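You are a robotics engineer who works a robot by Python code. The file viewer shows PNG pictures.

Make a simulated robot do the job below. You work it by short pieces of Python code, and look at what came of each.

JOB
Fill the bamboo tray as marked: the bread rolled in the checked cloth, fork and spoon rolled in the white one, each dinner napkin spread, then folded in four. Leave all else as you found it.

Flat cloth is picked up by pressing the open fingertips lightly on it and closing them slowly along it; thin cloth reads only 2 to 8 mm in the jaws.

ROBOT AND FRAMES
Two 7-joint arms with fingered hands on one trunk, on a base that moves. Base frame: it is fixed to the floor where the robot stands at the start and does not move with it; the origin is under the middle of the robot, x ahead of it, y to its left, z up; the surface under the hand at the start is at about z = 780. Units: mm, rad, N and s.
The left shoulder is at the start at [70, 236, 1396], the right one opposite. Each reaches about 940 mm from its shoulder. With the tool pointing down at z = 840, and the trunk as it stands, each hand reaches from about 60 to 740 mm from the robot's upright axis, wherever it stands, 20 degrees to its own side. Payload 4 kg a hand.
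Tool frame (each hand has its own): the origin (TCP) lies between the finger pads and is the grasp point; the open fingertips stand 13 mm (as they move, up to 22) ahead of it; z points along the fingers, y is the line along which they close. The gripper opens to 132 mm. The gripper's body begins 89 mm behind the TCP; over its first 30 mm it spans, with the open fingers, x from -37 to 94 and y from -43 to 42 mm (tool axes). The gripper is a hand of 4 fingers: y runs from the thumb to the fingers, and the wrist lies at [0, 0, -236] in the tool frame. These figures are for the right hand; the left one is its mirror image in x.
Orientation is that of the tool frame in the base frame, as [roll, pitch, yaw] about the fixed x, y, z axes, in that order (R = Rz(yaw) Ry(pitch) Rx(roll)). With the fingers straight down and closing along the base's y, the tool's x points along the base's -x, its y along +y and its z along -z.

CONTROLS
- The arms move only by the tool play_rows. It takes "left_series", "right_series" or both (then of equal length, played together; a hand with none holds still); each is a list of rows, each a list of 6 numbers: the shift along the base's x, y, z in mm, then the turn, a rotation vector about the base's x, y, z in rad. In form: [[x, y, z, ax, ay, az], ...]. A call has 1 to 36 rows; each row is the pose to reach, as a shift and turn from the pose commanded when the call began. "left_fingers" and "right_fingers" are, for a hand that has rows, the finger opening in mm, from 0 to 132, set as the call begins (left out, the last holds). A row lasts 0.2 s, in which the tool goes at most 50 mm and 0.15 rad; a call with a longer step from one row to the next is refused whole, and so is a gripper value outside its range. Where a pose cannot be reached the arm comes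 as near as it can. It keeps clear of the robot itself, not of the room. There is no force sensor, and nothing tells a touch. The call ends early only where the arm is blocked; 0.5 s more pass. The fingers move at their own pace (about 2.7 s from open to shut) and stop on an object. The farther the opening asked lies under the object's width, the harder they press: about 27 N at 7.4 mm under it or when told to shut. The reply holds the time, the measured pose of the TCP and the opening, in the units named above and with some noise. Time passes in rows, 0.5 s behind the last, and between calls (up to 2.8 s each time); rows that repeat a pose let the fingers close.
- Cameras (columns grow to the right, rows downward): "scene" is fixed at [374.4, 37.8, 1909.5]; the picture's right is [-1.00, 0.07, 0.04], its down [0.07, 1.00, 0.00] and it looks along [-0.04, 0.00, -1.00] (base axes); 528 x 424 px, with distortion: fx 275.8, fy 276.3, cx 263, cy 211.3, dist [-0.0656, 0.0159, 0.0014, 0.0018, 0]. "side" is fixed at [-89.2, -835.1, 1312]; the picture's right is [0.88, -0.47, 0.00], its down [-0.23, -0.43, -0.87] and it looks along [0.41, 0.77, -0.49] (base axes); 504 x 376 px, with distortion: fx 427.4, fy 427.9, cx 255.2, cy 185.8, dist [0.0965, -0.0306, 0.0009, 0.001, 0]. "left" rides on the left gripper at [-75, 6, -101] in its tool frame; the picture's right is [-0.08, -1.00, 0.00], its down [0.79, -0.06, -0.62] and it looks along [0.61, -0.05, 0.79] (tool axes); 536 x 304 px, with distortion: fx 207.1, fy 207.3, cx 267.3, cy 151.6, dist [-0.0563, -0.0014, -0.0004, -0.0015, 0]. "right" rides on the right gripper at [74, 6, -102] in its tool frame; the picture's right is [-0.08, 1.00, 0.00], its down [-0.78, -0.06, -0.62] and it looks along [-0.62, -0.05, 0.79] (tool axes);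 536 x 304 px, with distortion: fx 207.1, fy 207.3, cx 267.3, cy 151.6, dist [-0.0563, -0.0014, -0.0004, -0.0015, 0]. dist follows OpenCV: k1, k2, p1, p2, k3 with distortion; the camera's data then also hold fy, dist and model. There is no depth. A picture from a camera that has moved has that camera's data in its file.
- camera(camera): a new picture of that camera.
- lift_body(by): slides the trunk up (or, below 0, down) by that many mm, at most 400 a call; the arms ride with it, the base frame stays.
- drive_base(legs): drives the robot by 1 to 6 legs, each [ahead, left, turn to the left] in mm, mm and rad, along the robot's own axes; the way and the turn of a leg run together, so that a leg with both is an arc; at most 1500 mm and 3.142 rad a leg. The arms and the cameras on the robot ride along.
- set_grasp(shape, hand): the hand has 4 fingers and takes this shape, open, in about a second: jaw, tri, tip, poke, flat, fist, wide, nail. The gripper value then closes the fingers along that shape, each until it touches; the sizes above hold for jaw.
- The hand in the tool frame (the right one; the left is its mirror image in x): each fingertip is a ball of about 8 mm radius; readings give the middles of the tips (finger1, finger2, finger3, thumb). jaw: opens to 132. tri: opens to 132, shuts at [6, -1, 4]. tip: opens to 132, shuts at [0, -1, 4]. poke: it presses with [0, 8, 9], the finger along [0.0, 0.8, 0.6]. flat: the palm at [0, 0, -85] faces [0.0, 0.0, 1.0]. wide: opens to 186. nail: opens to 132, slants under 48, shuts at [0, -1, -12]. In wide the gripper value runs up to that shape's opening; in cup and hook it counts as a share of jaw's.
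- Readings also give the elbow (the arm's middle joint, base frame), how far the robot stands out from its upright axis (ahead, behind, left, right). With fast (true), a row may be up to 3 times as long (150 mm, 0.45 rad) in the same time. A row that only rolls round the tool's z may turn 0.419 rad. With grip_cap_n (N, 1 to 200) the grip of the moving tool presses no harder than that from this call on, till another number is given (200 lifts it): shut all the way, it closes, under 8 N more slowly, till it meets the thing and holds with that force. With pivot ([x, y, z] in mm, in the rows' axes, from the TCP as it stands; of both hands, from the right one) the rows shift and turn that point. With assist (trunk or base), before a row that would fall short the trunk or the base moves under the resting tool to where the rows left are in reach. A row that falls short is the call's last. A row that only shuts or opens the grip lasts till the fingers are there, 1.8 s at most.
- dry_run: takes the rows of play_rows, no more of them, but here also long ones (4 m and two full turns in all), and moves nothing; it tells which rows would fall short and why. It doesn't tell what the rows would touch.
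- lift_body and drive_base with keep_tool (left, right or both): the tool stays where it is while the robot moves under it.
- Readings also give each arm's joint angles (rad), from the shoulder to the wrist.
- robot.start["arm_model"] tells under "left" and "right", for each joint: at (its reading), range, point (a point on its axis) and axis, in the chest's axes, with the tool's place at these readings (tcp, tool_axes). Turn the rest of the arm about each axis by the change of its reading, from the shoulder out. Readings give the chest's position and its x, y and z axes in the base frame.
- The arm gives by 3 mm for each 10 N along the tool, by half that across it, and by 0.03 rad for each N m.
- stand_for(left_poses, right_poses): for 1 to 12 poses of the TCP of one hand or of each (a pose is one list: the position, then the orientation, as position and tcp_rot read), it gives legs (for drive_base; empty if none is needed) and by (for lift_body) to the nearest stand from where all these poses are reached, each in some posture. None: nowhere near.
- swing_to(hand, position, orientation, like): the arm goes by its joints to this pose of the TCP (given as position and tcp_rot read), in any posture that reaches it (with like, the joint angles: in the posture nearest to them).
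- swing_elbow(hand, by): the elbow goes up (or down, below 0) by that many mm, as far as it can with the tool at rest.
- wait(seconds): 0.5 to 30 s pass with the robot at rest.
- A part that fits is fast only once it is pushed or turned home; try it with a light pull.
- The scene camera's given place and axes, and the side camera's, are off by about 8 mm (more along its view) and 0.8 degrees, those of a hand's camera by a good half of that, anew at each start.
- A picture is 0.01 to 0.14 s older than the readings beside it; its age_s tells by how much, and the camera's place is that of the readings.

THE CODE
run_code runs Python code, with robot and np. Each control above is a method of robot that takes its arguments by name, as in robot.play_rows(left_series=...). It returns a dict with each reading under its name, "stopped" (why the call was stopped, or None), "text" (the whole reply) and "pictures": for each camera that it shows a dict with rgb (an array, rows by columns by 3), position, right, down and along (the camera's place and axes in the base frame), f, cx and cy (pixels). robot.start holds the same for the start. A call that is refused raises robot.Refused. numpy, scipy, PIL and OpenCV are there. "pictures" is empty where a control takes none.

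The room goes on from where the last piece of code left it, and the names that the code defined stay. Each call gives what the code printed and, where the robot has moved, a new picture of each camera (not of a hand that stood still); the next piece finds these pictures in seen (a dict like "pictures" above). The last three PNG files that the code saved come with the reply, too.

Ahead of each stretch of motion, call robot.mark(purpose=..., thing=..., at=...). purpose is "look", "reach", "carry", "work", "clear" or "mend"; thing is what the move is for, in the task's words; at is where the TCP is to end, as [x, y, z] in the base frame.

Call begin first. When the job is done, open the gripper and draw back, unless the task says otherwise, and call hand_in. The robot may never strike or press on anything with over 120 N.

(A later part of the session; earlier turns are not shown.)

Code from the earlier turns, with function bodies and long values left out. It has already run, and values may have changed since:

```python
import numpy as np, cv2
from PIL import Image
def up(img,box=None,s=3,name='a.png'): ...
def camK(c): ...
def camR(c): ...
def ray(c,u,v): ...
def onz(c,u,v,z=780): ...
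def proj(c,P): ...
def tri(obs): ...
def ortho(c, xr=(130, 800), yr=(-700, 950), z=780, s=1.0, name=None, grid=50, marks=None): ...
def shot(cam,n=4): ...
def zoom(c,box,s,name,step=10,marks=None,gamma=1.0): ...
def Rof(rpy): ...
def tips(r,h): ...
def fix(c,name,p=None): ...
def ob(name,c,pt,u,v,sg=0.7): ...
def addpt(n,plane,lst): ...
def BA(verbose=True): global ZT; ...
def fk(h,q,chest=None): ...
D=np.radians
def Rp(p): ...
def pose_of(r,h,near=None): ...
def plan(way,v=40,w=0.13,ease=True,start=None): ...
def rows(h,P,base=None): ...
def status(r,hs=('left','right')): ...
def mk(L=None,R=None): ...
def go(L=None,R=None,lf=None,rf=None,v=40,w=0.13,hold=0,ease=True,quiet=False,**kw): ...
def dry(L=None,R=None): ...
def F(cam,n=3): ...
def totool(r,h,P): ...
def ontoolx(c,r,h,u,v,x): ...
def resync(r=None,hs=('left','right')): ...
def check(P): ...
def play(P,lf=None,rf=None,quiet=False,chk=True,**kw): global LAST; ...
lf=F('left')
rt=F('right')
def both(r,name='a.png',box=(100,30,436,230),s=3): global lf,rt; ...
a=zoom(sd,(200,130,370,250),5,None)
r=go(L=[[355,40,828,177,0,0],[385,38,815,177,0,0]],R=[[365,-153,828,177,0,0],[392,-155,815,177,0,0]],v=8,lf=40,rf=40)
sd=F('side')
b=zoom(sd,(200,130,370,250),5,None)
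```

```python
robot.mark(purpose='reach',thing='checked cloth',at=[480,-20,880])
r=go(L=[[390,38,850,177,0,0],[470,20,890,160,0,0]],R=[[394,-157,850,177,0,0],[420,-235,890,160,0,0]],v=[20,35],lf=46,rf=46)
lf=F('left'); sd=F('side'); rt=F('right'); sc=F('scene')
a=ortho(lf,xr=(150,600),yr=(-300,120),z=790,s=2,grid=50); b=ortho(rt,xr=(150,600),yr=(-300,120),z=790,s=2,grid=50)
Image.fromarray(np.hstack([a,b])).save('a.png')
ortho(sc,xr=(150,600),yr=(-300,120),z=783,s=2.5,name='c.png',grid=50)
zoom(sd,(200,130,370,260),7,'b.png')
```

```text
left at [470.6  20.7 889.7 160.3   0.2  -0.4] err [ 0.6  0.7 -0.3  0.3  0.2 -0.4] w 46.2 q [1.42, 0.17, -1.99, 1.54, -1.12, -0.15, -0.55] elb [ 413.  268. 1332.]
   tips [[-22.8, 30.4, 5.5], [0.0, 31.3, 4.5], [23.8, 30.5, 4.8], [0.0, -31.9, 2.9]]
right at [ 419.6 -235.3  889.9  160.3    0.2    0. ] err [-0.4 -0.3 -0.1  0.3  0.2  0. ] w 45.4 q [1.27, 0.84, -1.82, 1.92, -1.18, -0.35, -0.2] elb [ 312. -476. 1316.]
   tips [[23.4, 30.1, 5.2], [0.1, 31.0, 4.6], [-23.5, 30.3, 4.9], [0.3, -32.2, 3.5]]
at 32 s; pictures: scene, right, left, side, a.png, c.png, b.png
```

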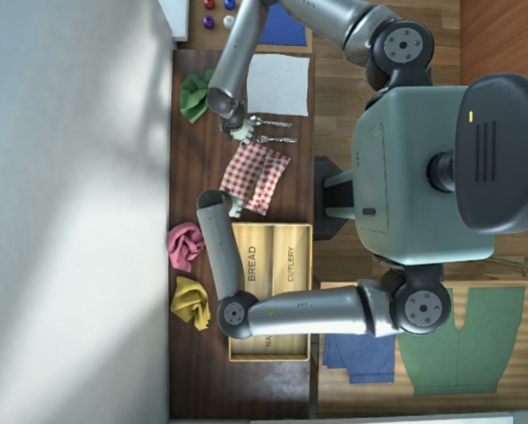

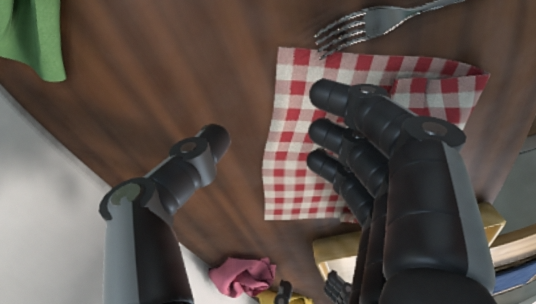

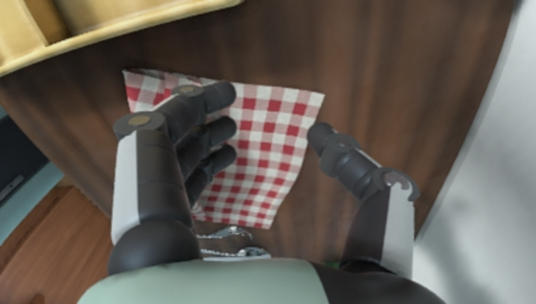

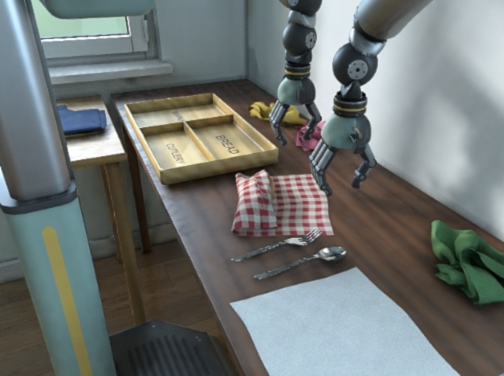

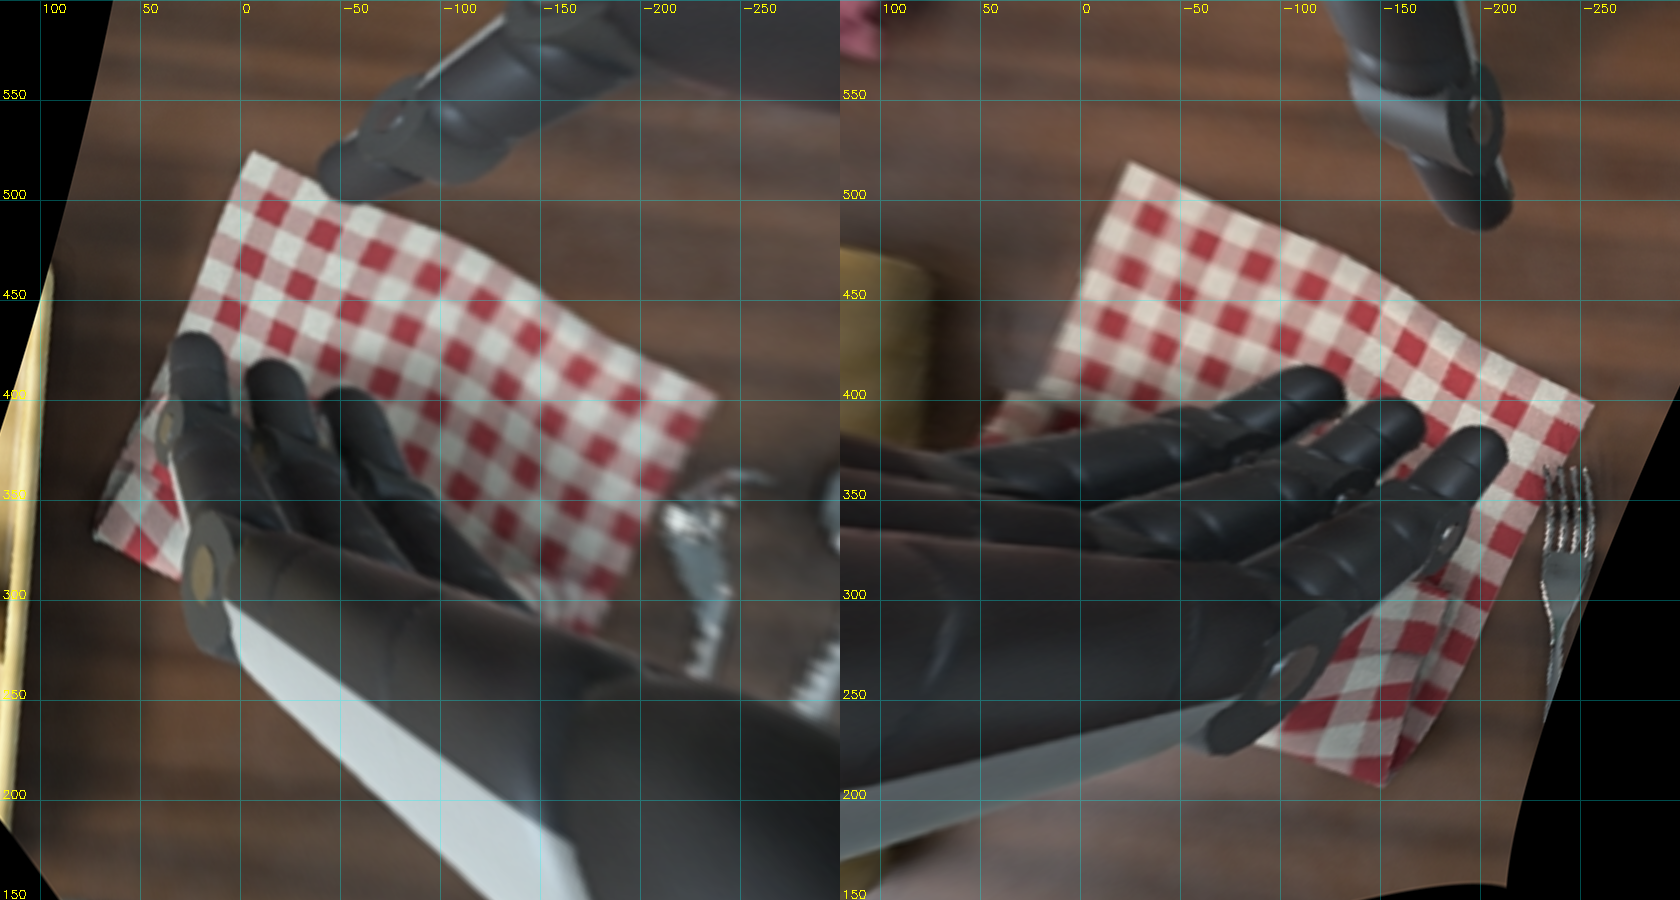

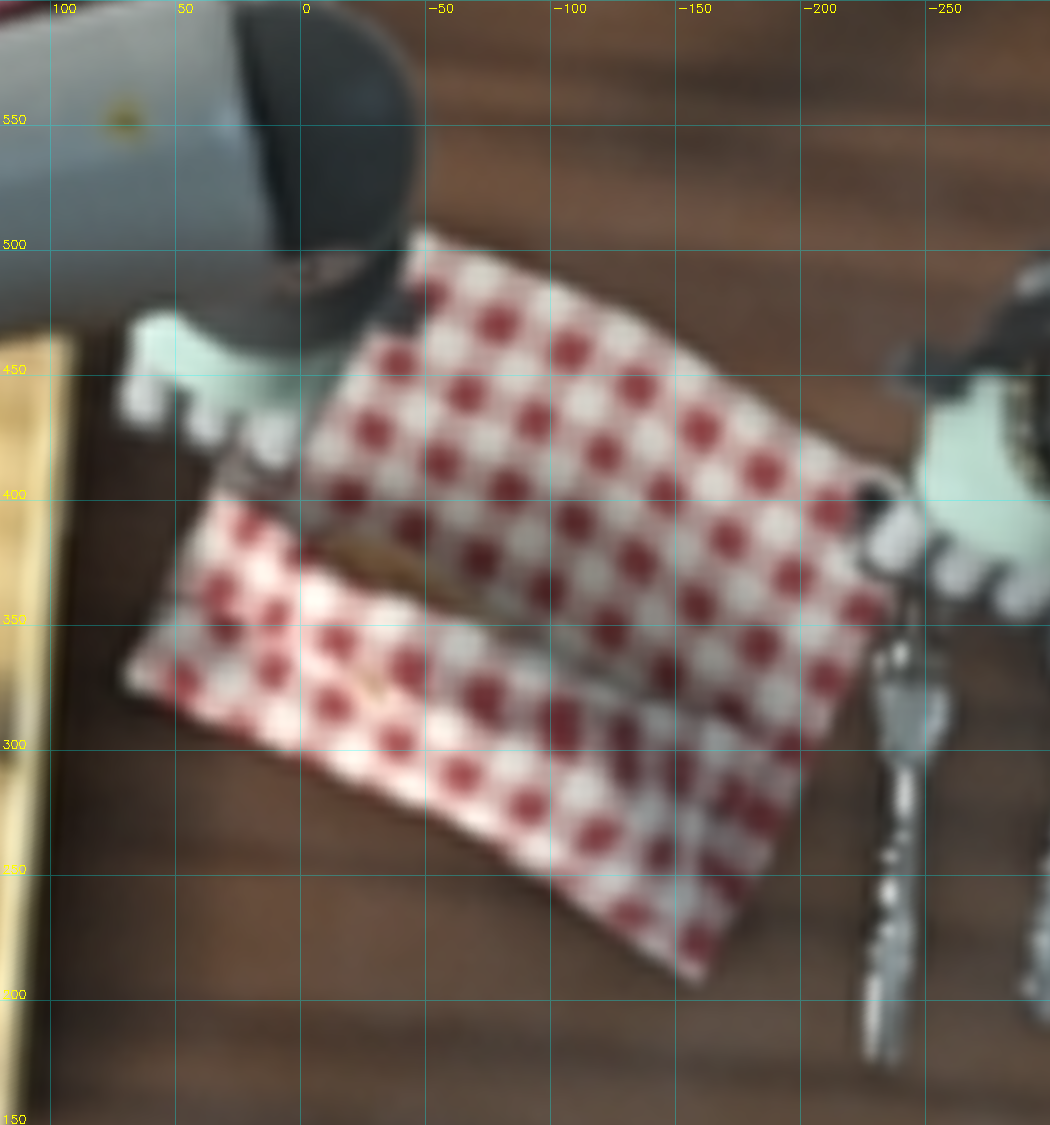

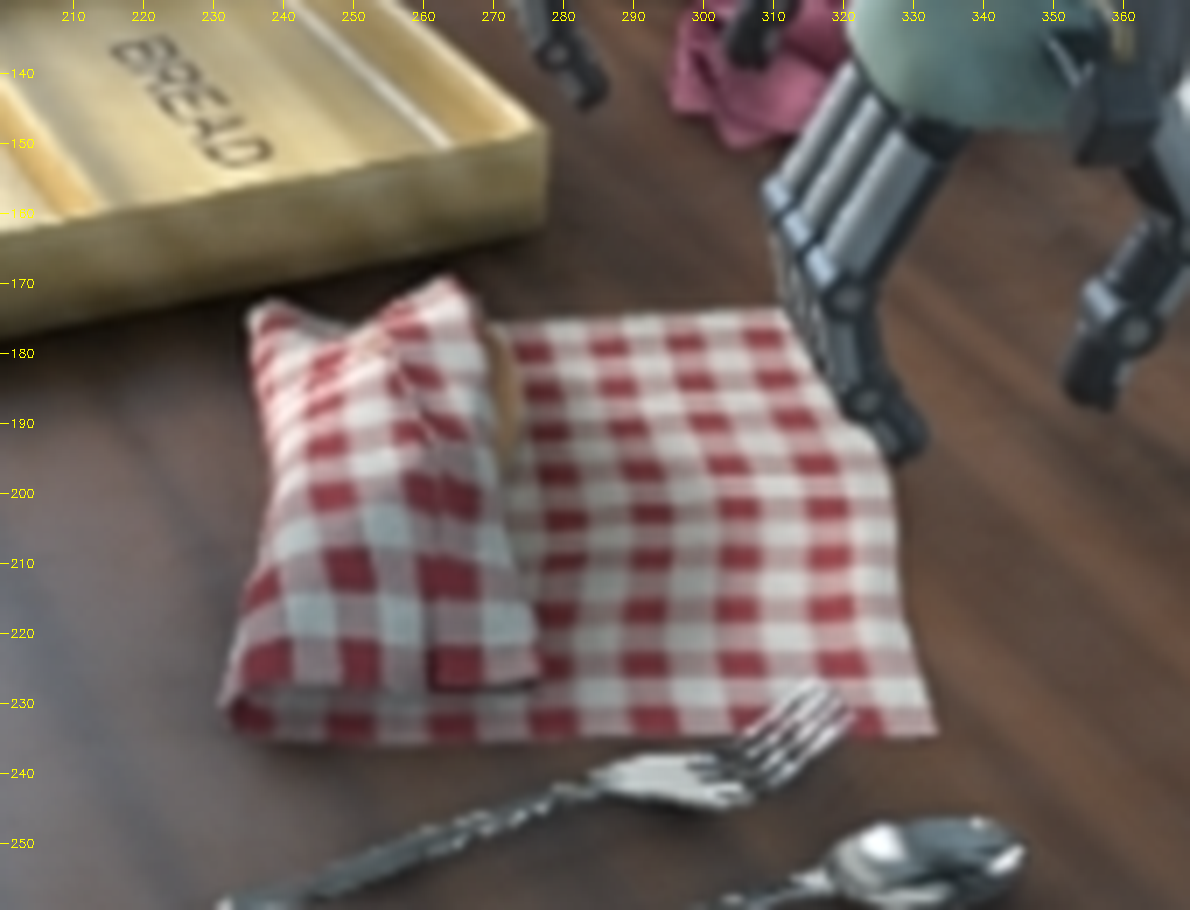

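```python
robot.mark(purpose='mend',thing='checked cloth',at=[310,-100,875])
sdA=sd; scA=sc
r=go(R=[[310,-100,875,153,0,0]],rf=60)
rt=F('right'); 
zoom(rt,(0,0,536,304),3,'a.png',step=20)
a=ortho(rt,xr=(180,450),yr=(-230,100),z=825,s=2.5,grid=25,marks=list(tips(r,'right'))); b=ortho(scA,xr=(180,450),yr=(-230,100),z=825,s=2.5,grid=25)
c=ortho(sdA,xr=(180,450),yr=(-230,100),z=825,s=2.5,grid=25)
Image.fromarray(np.hstack([a,b])).save('b.png'); Image.fromarray(c).save('c.png')
```

```text
right at [ 309.6 -101.2  875.   153.3   -0.     0.1] err [-0.4 -1.2  0.   0.3 -0.   0.1] w 59.1 q [1.24, 0.46, -1.96, 2.09, -1.24, -0.53, 0.5] elb [ 374. -361. 1277.]
   tips [[23.8, 37.8, 6.0], [-0.8, 38.1, 5.0], [-22.8, 36.6, 5.0], [-0.3, -38.7, 3.6]]
at 33 s; pictures: scene, right, side, a.png, b.png, c.png
```

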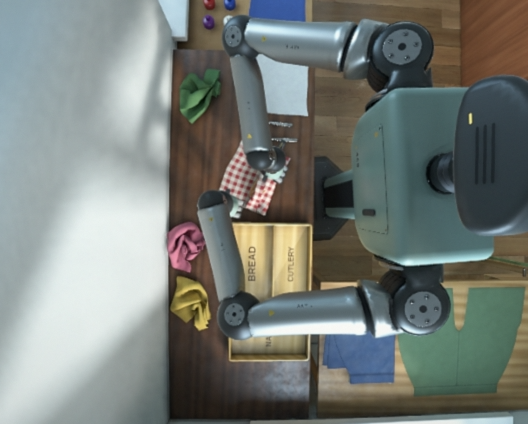

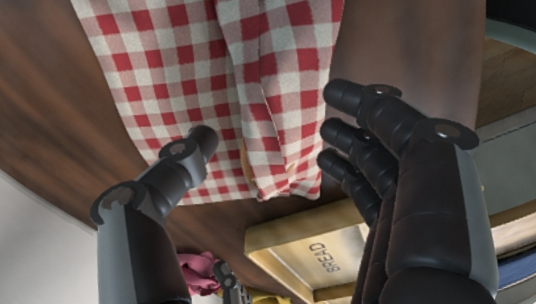

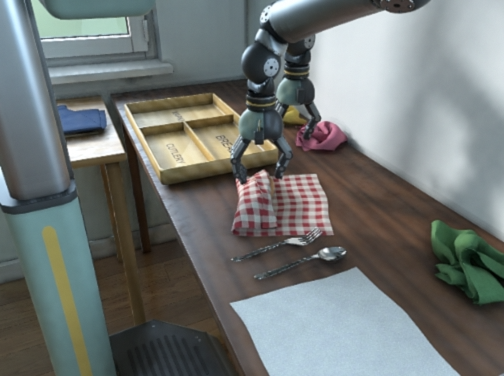

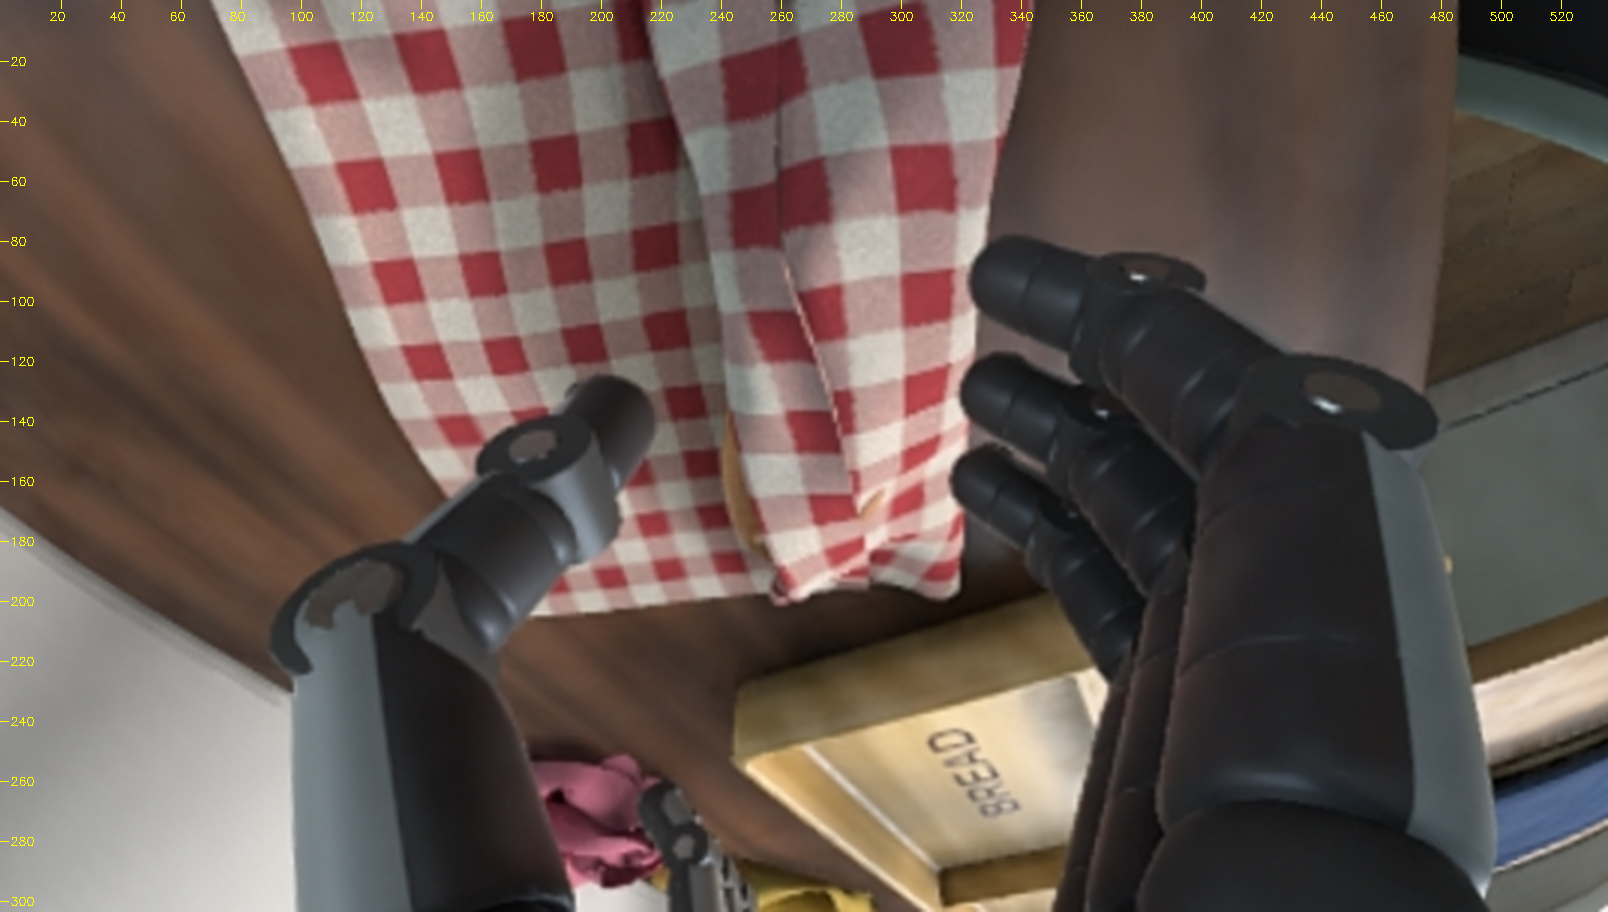

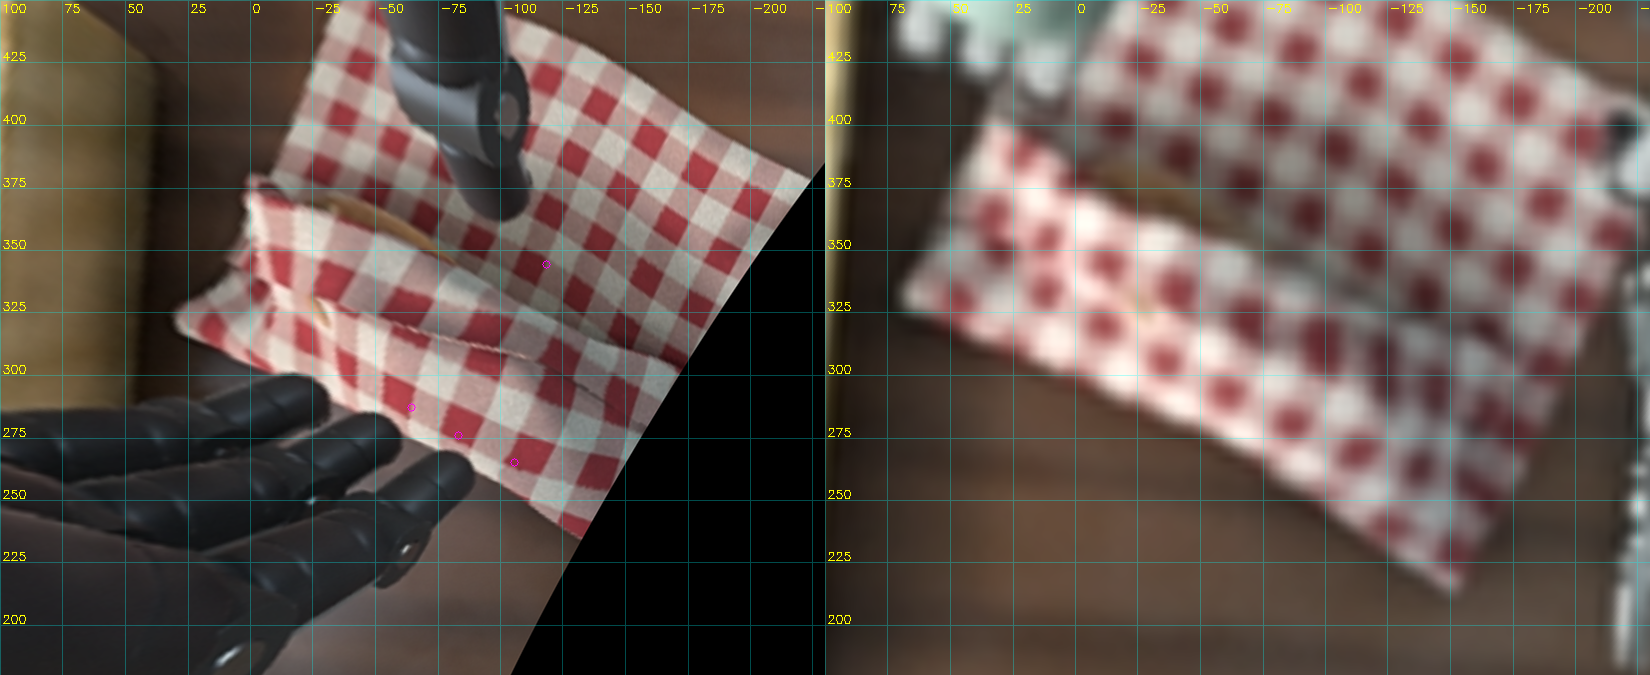

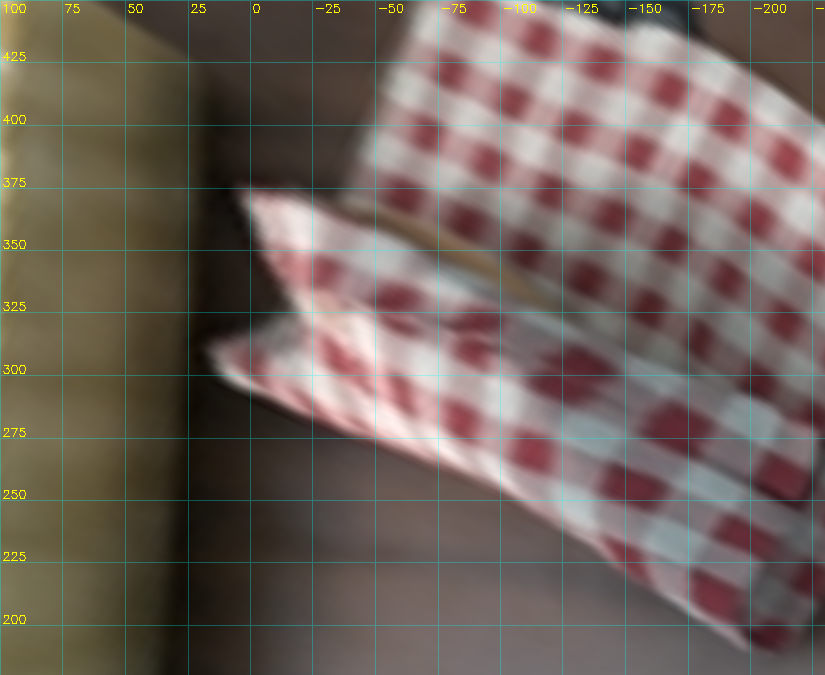

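```python
def o2p(c,X,Y,z): return proj(c,[X,Y,z])[0]
pairs=[((333,-56),(335,-42)),((319,-86),(325,-70)),((307,-119),(312,-98)),((294,-148),(300,-125)),
       ((293,-60),(305,-36)),((281,-83),(293,-60)),((269,-110),(282,-87)),((260,-140),(270,-113)),((325,-27),(330,-27))]
for a,b in pairs:
    pa=o2p(rt,*a,825); pb=o2p(scA,*b,825); P,e=tri([(rt,*pa),(scA,*pb)]); print(P,np.round(e,1),pa,proj(sdA,P))
pts=[tri([(rt,*o2p(rt,*a,825)),(scA,*o2p(scA,*b,825))])[0] for a,b in pairs]
zoom(sdA,(220,160,300,245),12,'a.png',marks=proj(sdA,pts))
```

```text
[336.7 -44.4 809.8] [2.6 2.6] [268.9 151.4] [[259.3 185.8]]
[325.2 -73.3 800. ] [1.5 1.5] [264.9 120. ] [[260.8 195.9]]
[ 312.9 -105.8  782.9] [4.1 4.1] [255.3  78.6] [[262.8 210. ]]
[ 299.3 -139.6  754.7] [5.7 5.7] [247.7  30.2] [[264.6 229.2]]
[300.2 -37.8 789.5] [2.7 2.7] [306.6 129.2] [[244.6 195.4]]
[286.5 -63.1 783.2] [3.5 3.5] [308.3 100.9] [[244.2 204. ]]
[272.3 -93.  768.8] [5. 5.] [307.9  61.9] [[244.6 217. ]]
[ 255.3 -127.7  719.5] [4.7 4.7] [300.7  11.3] [[245.  244.6]]
[327.8 -26.2 823.1] [2.3 2.3] [290.9 167.9] [[252.5 178.5]]
at 33 s; pictures: a.png
```

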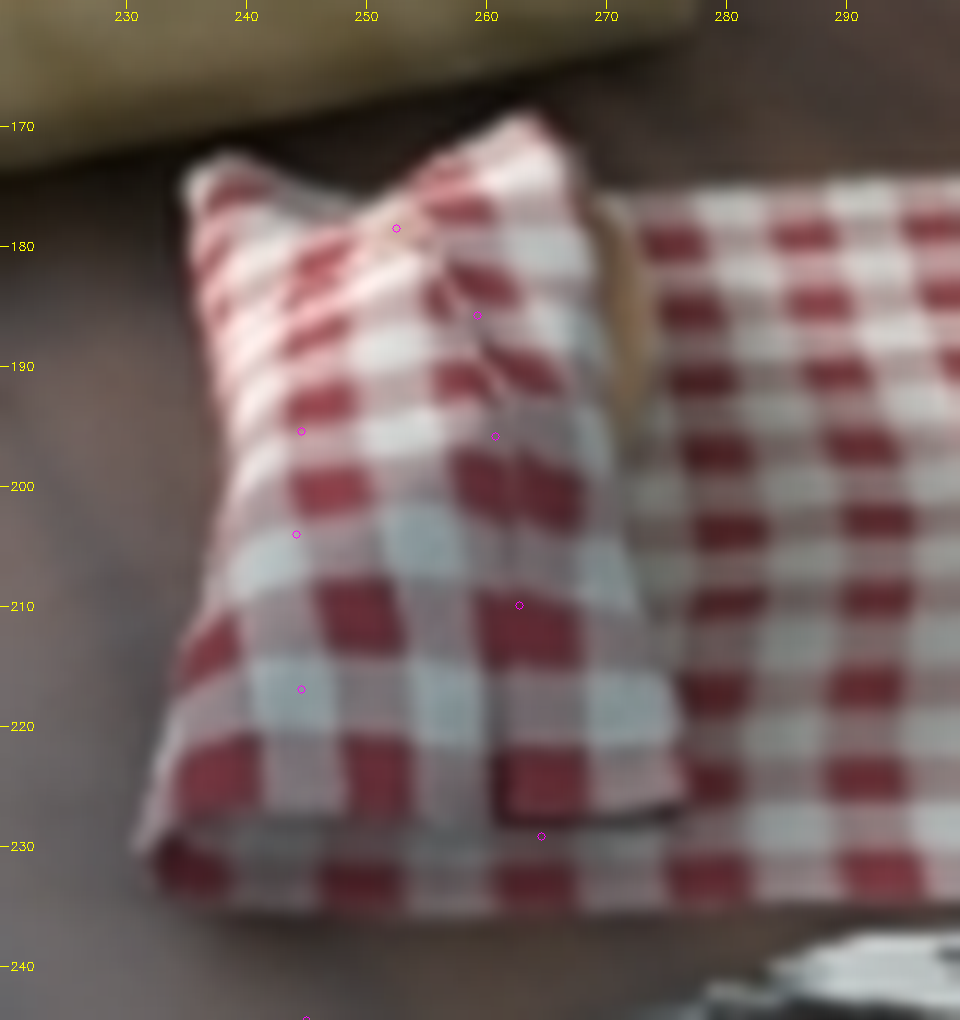

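```python
sp=[(265,224),(264,212),(265,201),(263,191),(259.5,183),(258,177),(256,173)]
rp=[(250,30),(251,72),(260,112),(272,143),(277,168),(279,183)]
for off in (0,1):
    print('off',off)
    for i,p in enumerate(rp):
        P,e=tri([(rt,*p),(sdA,*sp[i+off])]); print(P,np.round(e,1), onz(scA,*proj(scA,P)[0],825))
sp=[(251,224),(249.5,210.5),(247,200),(246,193),(245.5,187.5),(245,183)]
rp=[(301,11),(308,59),(308,100),(308,130),(308,152)]
for i,p in enumerate(rp):
    P,e=tri([(rt,*p),(sdA,*sp[i+1])]); print(P,np.round(e,1), onz(scA,*proj(scA,P)[0],825))
```

```text
off 0
[ 298.8 -143.3  771.5] [0.7 0.7] [ 302.4 -134.8  825. ]
[ 314.3 -114.1  782.1] [2.5 2.5] [ 316.5 -108.3  825. ]
[331.4 -79.1 787. ] [1.7 1.7] [332.9 -75.1 825. ]
[340.2 -46.5 795.4] [4.9 4.9] [341.1 -44.2 825. ]
[350.  -14.4 799.2] [2.9 2.9] [350.6 -13.2 825. ]
[355.6   1.8 807. ] [1.9 1.9] [355.9   2.4 825. ]
off 1
[ 294.6 -145.8  806. ] [0.6 0.6] [ 295.9 -142.6  825. ]
[ 308.8 -123.   817.5] [0.1 0.1] [ 309.2 -121.8  825. ]
[318.6 -95.  826.1] [0.4 0.4] [318.5 -95.1 825. ]
[323.9 -67.5 832.1] [0.7 0.7] [323.6 -68.2 825. ]
[334.4 -40.4 832.4] [0.8 0.8] [334.1 -41.  825. ]
[341.4 -20.4 832. ] [0.9 0.9] [341.2 -20.8 825. ]
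[ 260.1 -139.8  817. ] [1.3 1.3] [ 260.9 -138.5  825. ]
[ 268.7 -112.5  826.1] [0.6 0.6] [ 268.6 -112.6  825. ]
[280.9 -84.3 825.8] [0.1 0.1] [280.9 -84.4 825. ]
[292.7 -58.  823.7] [0.3 0.3] [292.8 -57.9 825. ]
[303.3 -33.8 821. ] [0.5 0.5] [303.5 -33.5 825. ]
at 33 s; pictures: none, as the robot has not moved
```

```python
up_=np.array([np.cos(D(-27)),np.sin(D(-27))]); T0=np.array([309,-60.])
def tp(s,z): 
    q=T0+up_*(s+68); return [q[0],q[1],z+5,153,0,0]
robot.mark(purpose='mend',thing='checked cloth',at=tp(50,796)[:3])
r=go(R=[tp(13,856)],rf=120,v=14,quiet=True)
r=go(R=[tp(16,838.5),tp(30,833.5),tp(41,825.5),tp(47.5,815),tp(49.5,805),tp(52,796),tp(75,812)],v=[9,7,7,7,7,7,14])
rt=F('right'); sd=F('side')
zoom(rt,(0,0,536,304),2.5,'a.png',step=20)
zoom(sd,(200,130,370,260),6,'b.png')
```

```text
right at [ 437.9 -124.9  817.5  153.5    0.1    0.1] err [1.5 0.  0.5 0.5 0.1 0.1] w 120.6 q [1.22, 0.46, -1.95, 1.63, -1.04, -0.34, 0.03] elb [ 369. -362. 1274.]
   tips [[23.1, 67.8, 5.0], [0.1, 67.4, 5.5], [-22.9, 67.6, 4.7], [0.0, -71.0, 3.3]]
at 39 s; pictures: scene, right, side, a.png, b.png
```

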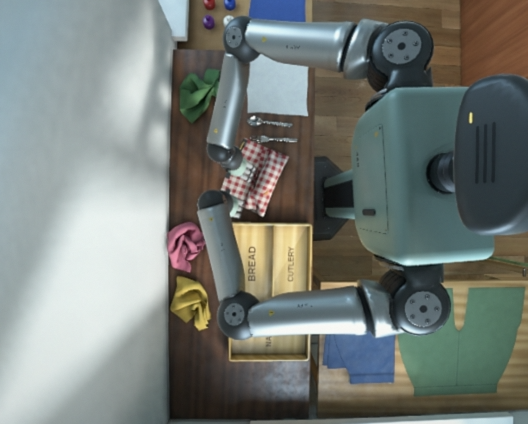

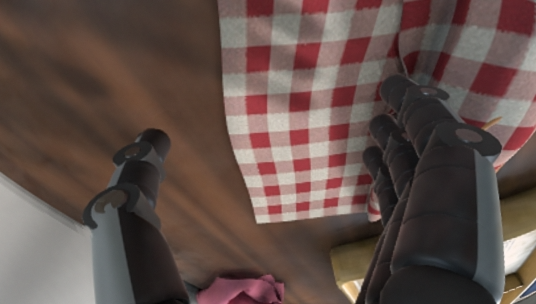

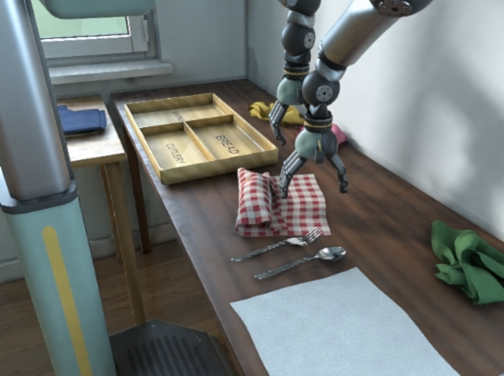

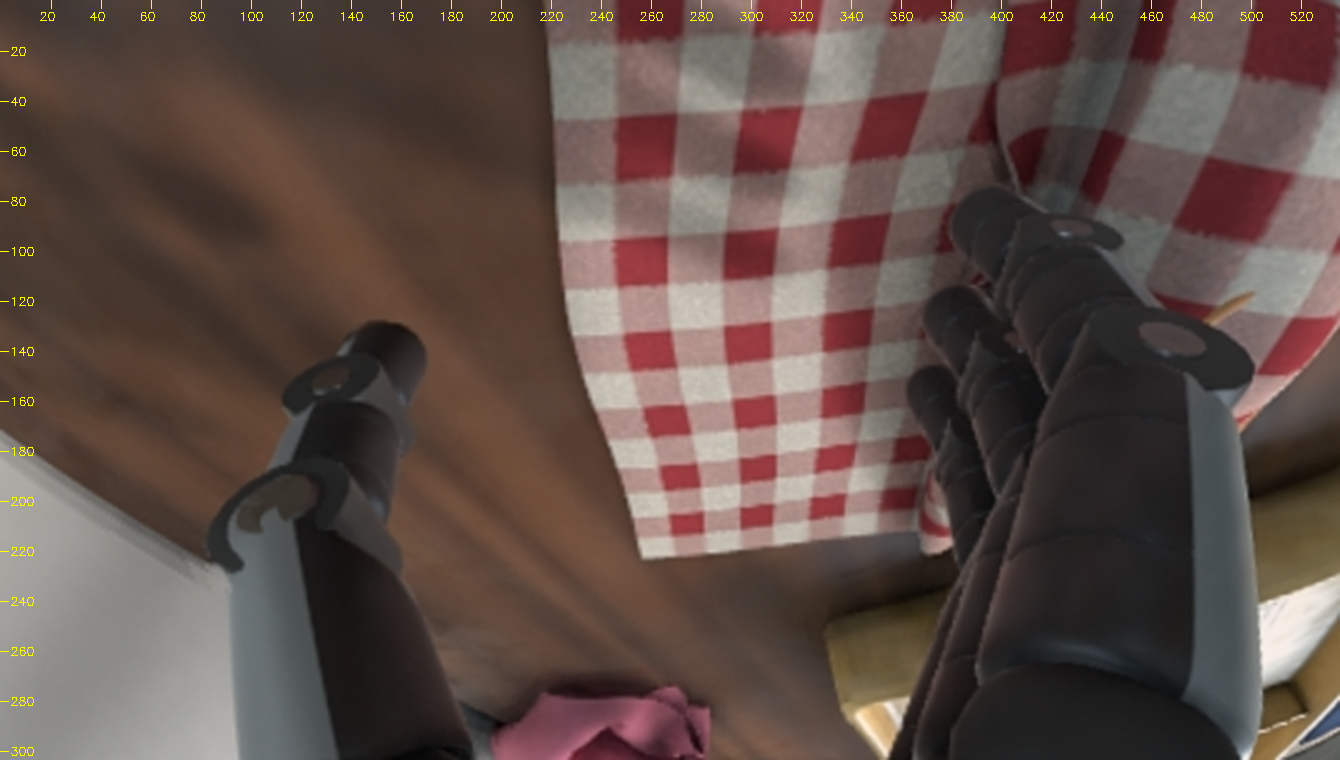

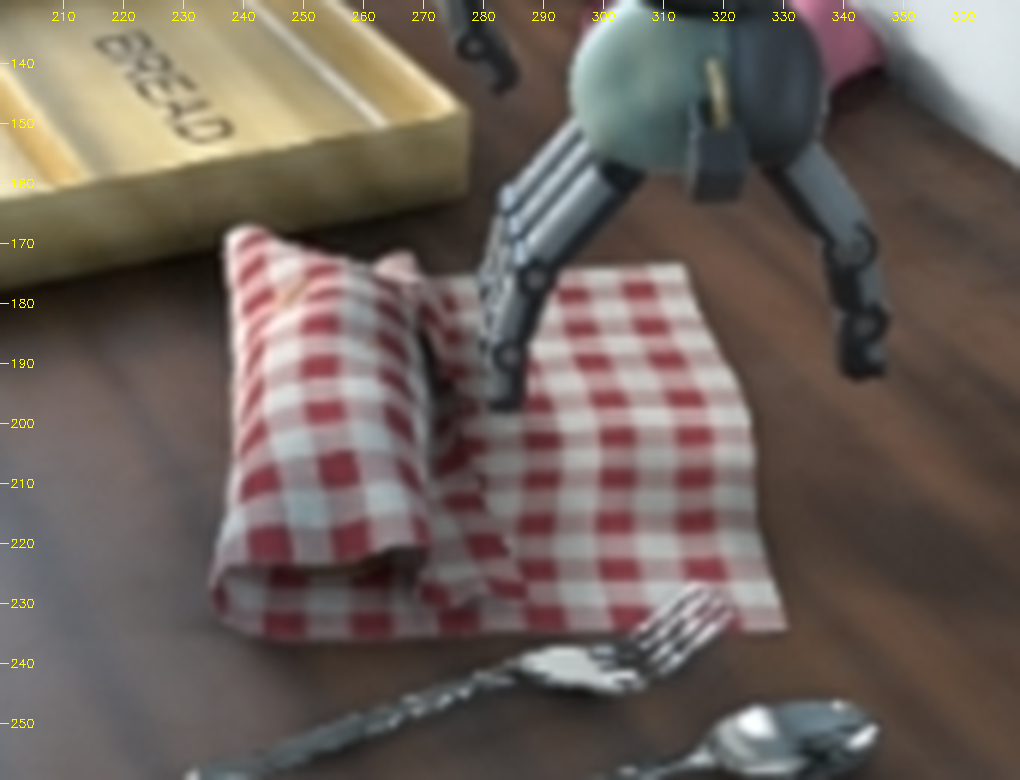

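```python
robot.mark(purpose='reach',thing='checked cloth',at=[495,-40,835])
r=go(L=[[497,-32,840,153,0,0]],R=[[425,-160,845,153,0,0],[408,-205,840,153,0,0]][1:],v=22,lf=26,rf=26,hold=4)
lf=F('left'); sd=F('side'); rt=F('right'); sc=F('scene')
a=ortho(lf,xr=(300,560),yr=(-280,60),z=782,s=2.5,grid=25,marks=list(tips(r,'left'))); b=ortho(rt,xr=(300,560),yr=(-280,60),z=782,s=2.5,grid=25,marks=list(tips(r,'right')))
Image.fromarray(np.hstack([a,b])).save('a.png')
ortho(sc,xr=(150,600),yr=(-300,120),z=805,s=2.5,name='c.png',grid=50)
zoom(sd,(200,130,370,260),6,'b.png')
```

```text
left at [496.7 -31.2 839.3 153.2   0.   -0.6] err [-0.3  0.8 -0.7  0.2  0.  -0.6] w 25.7 q [1.33, -0.04, -2.05, 1.19, -1.04, -0.07, -0.77] elb [ 402.  196. 1301.]
   tips [[-22.8, 20.4, 4.9], [0.9, 21.1, 4.7], [22.9, 20.7, 4.3], [0.1, -21.9, 4.5]]
right at [ 408.3 -205.3  839.8  153.4   -0.1    0.1] err [ 0.3 -0.3 -0.2  0.4 -0.1  0.1] w 28.7 q [1.27, 0.7, -2.0, 1.83, -1.02, -0.38, -0.04] elb [ 337. -437. 1301.]
   tips [[22.9, 21.1, 5.1], [0.2, 21.3, 4.8], [-23.1, 19.4, 5.3], [0.2, -25.1, 3.5]]
at 41 s; pictures: scene, right, left, side, a.png, c.png, b.png
```

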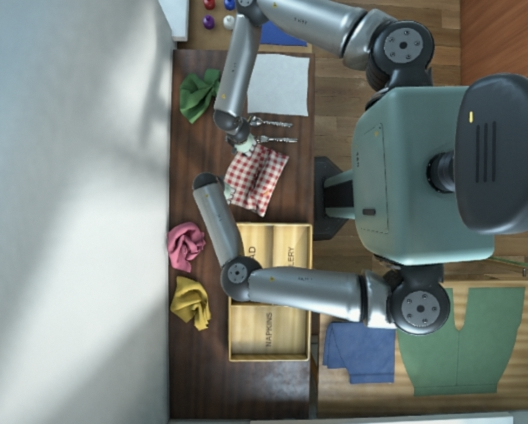

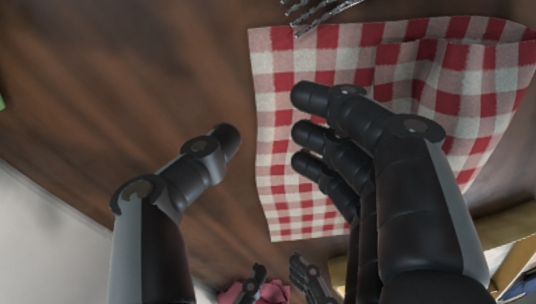

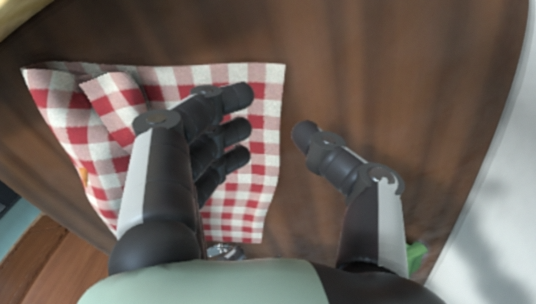

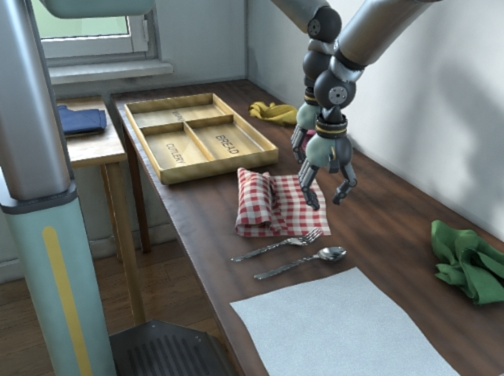

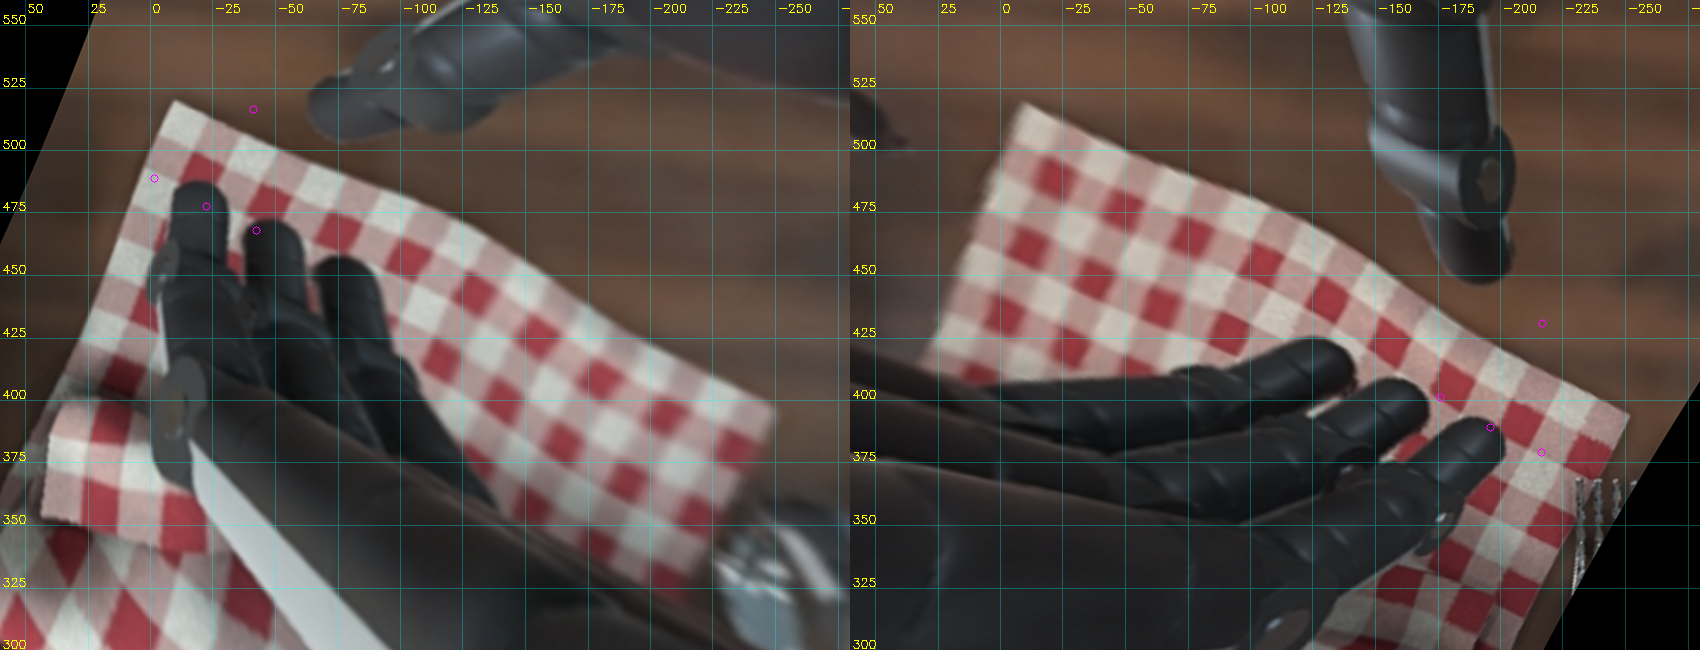

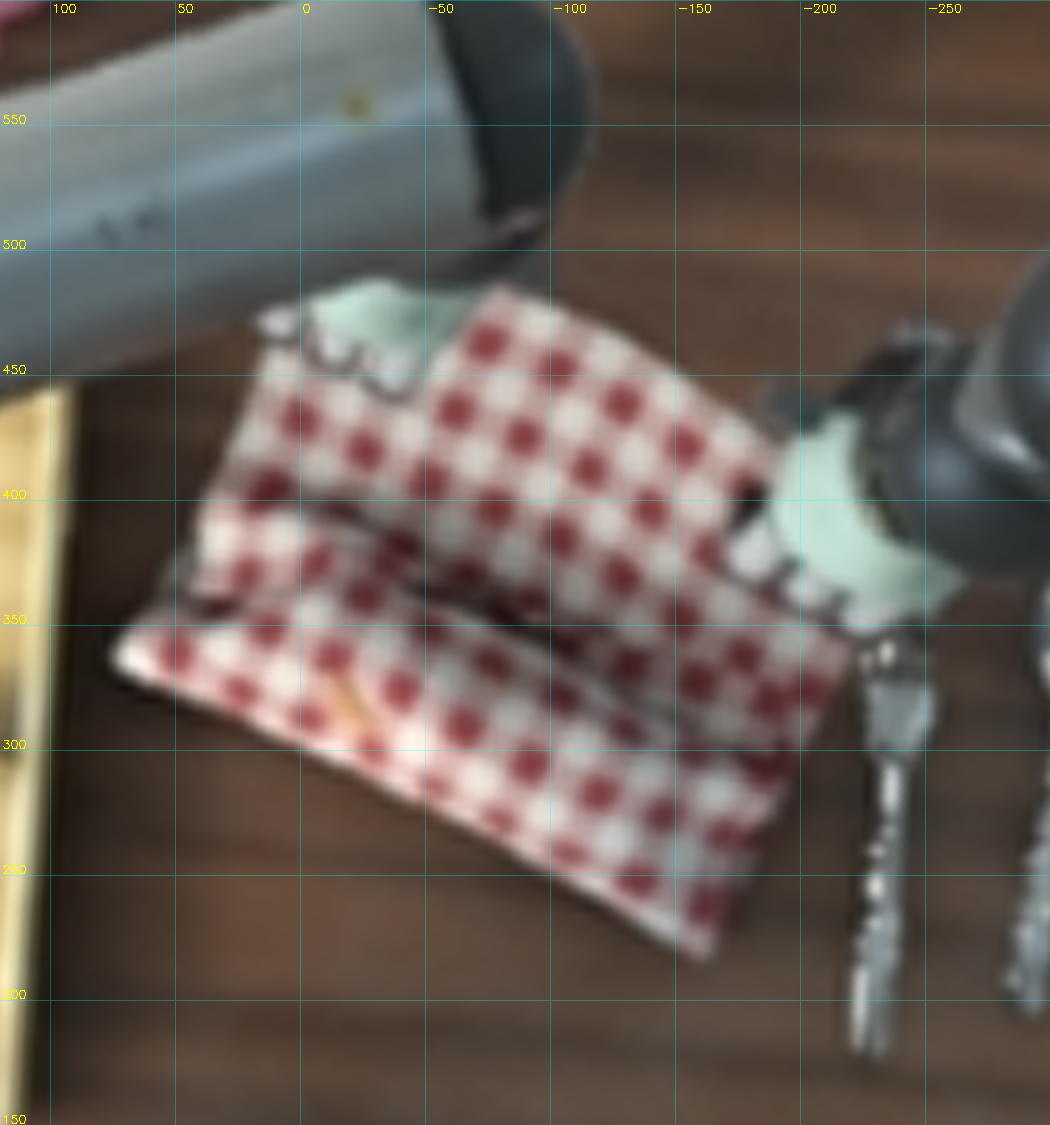

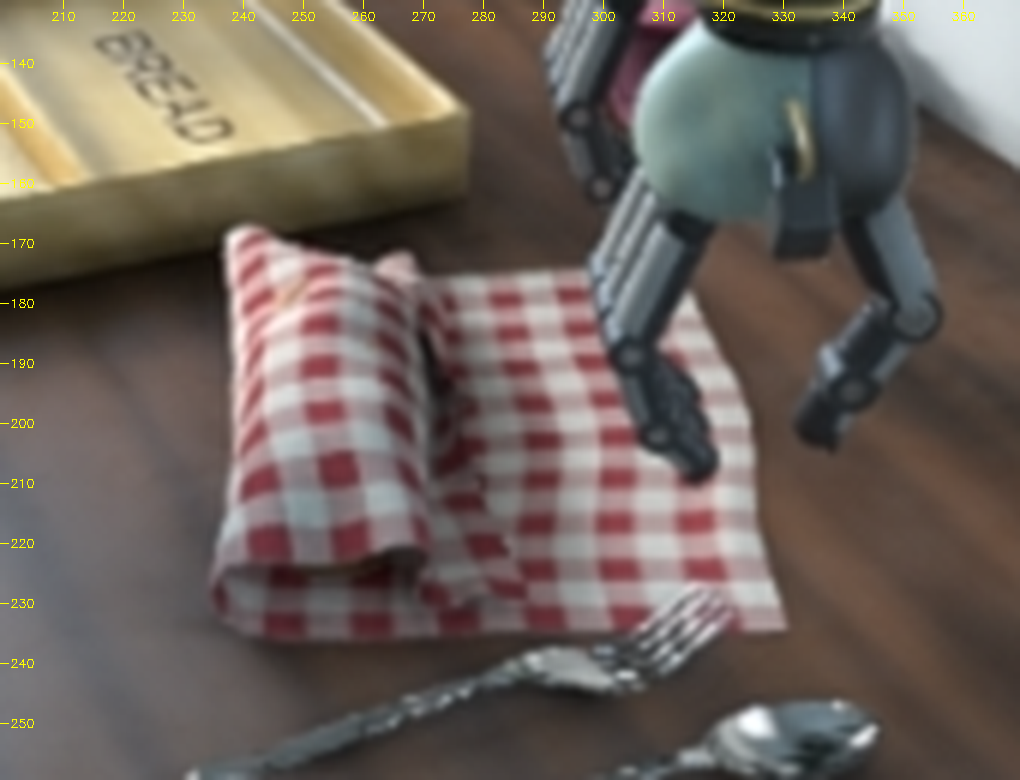

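```python
vp_=np.array([-up_[1],up_[0]])
def pz(xy,s,z,lean,psi=153,u=None):
    u=up_ if u is None else np.array(u); v=np.array([-u[1],u[0]]); q=np.array(xy)+u*s
    return [q[0],q[1],z,psi,lean*v[0],lean*v[1]]
gl=(482.7,-27.6); gr=(392.4,-199)
robot.mark(purpose='reach',thing='checked cloth',at=[gl[0],gl[1],793])
r=go(L=[pz(gl,0,810,2),pz(gl,0,792.5,2)],R=[pz(gr,0,810,2),pz(gr,0,792.5,2)],v=[16,8],quiet=True)
lf=F('left'); rt=F('right'); a=np.hstack([zoom(lf,(150,30,400,230),3,None,step=20),zoom(rt,(150,30,400,230),3,None,step=20)])
r=go(L=[pz(gl,-12,792.5,2)],R=[pz(gr,-12,792.5,2)],v=3.5,ease=False,hold=3,lf=0,rf=0,grip_cap_n=7.5)
lf=F('left'); rt=F('right'); b=np.hstack([zoom(lf,(150,30,400,230),3,None,step=20),zoom(rt,(150,30,400,230),3,None,step=20)])
Image.fromarray(np.vstack([a,b])).save('a.png')
```

```text
left at [472.7 -21.5 795.2 153.1   0.8   1.3] err [ 0.7  0.7  2.7  0.1 -0.1 -0.5] w 0.0 q [1.24, -0.05, -2.1, 1.13, -1.0, -0.08, -0.8] elb [ 392.  190. 1269.]
   tips [[-22.9, 1.6, 5.8], [-0.5, 1.4, 6.0], [23.2, 0.5, 5.1], [0.1, -16.6, 3.1]]
right at [ 382.6 -192.4  795.8  153.4    1.     1.5] err [ 0.9  1.2  3.3  0.4  0.1 -0.2] w 0.0 q [1.17, 0.66, -2.01, 1.76, -0.93, -0.4, -0.08] elb [ 334. -427. 1272.]
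   tips [[23.1, 1.2, 4.7], [-0.2, 5.5, 6.0], [-22.6, 1.3, 5.7], [0.1, -12.6, 4.3]]
at 46 s; pictures: scene, right, left, side, a.png
```

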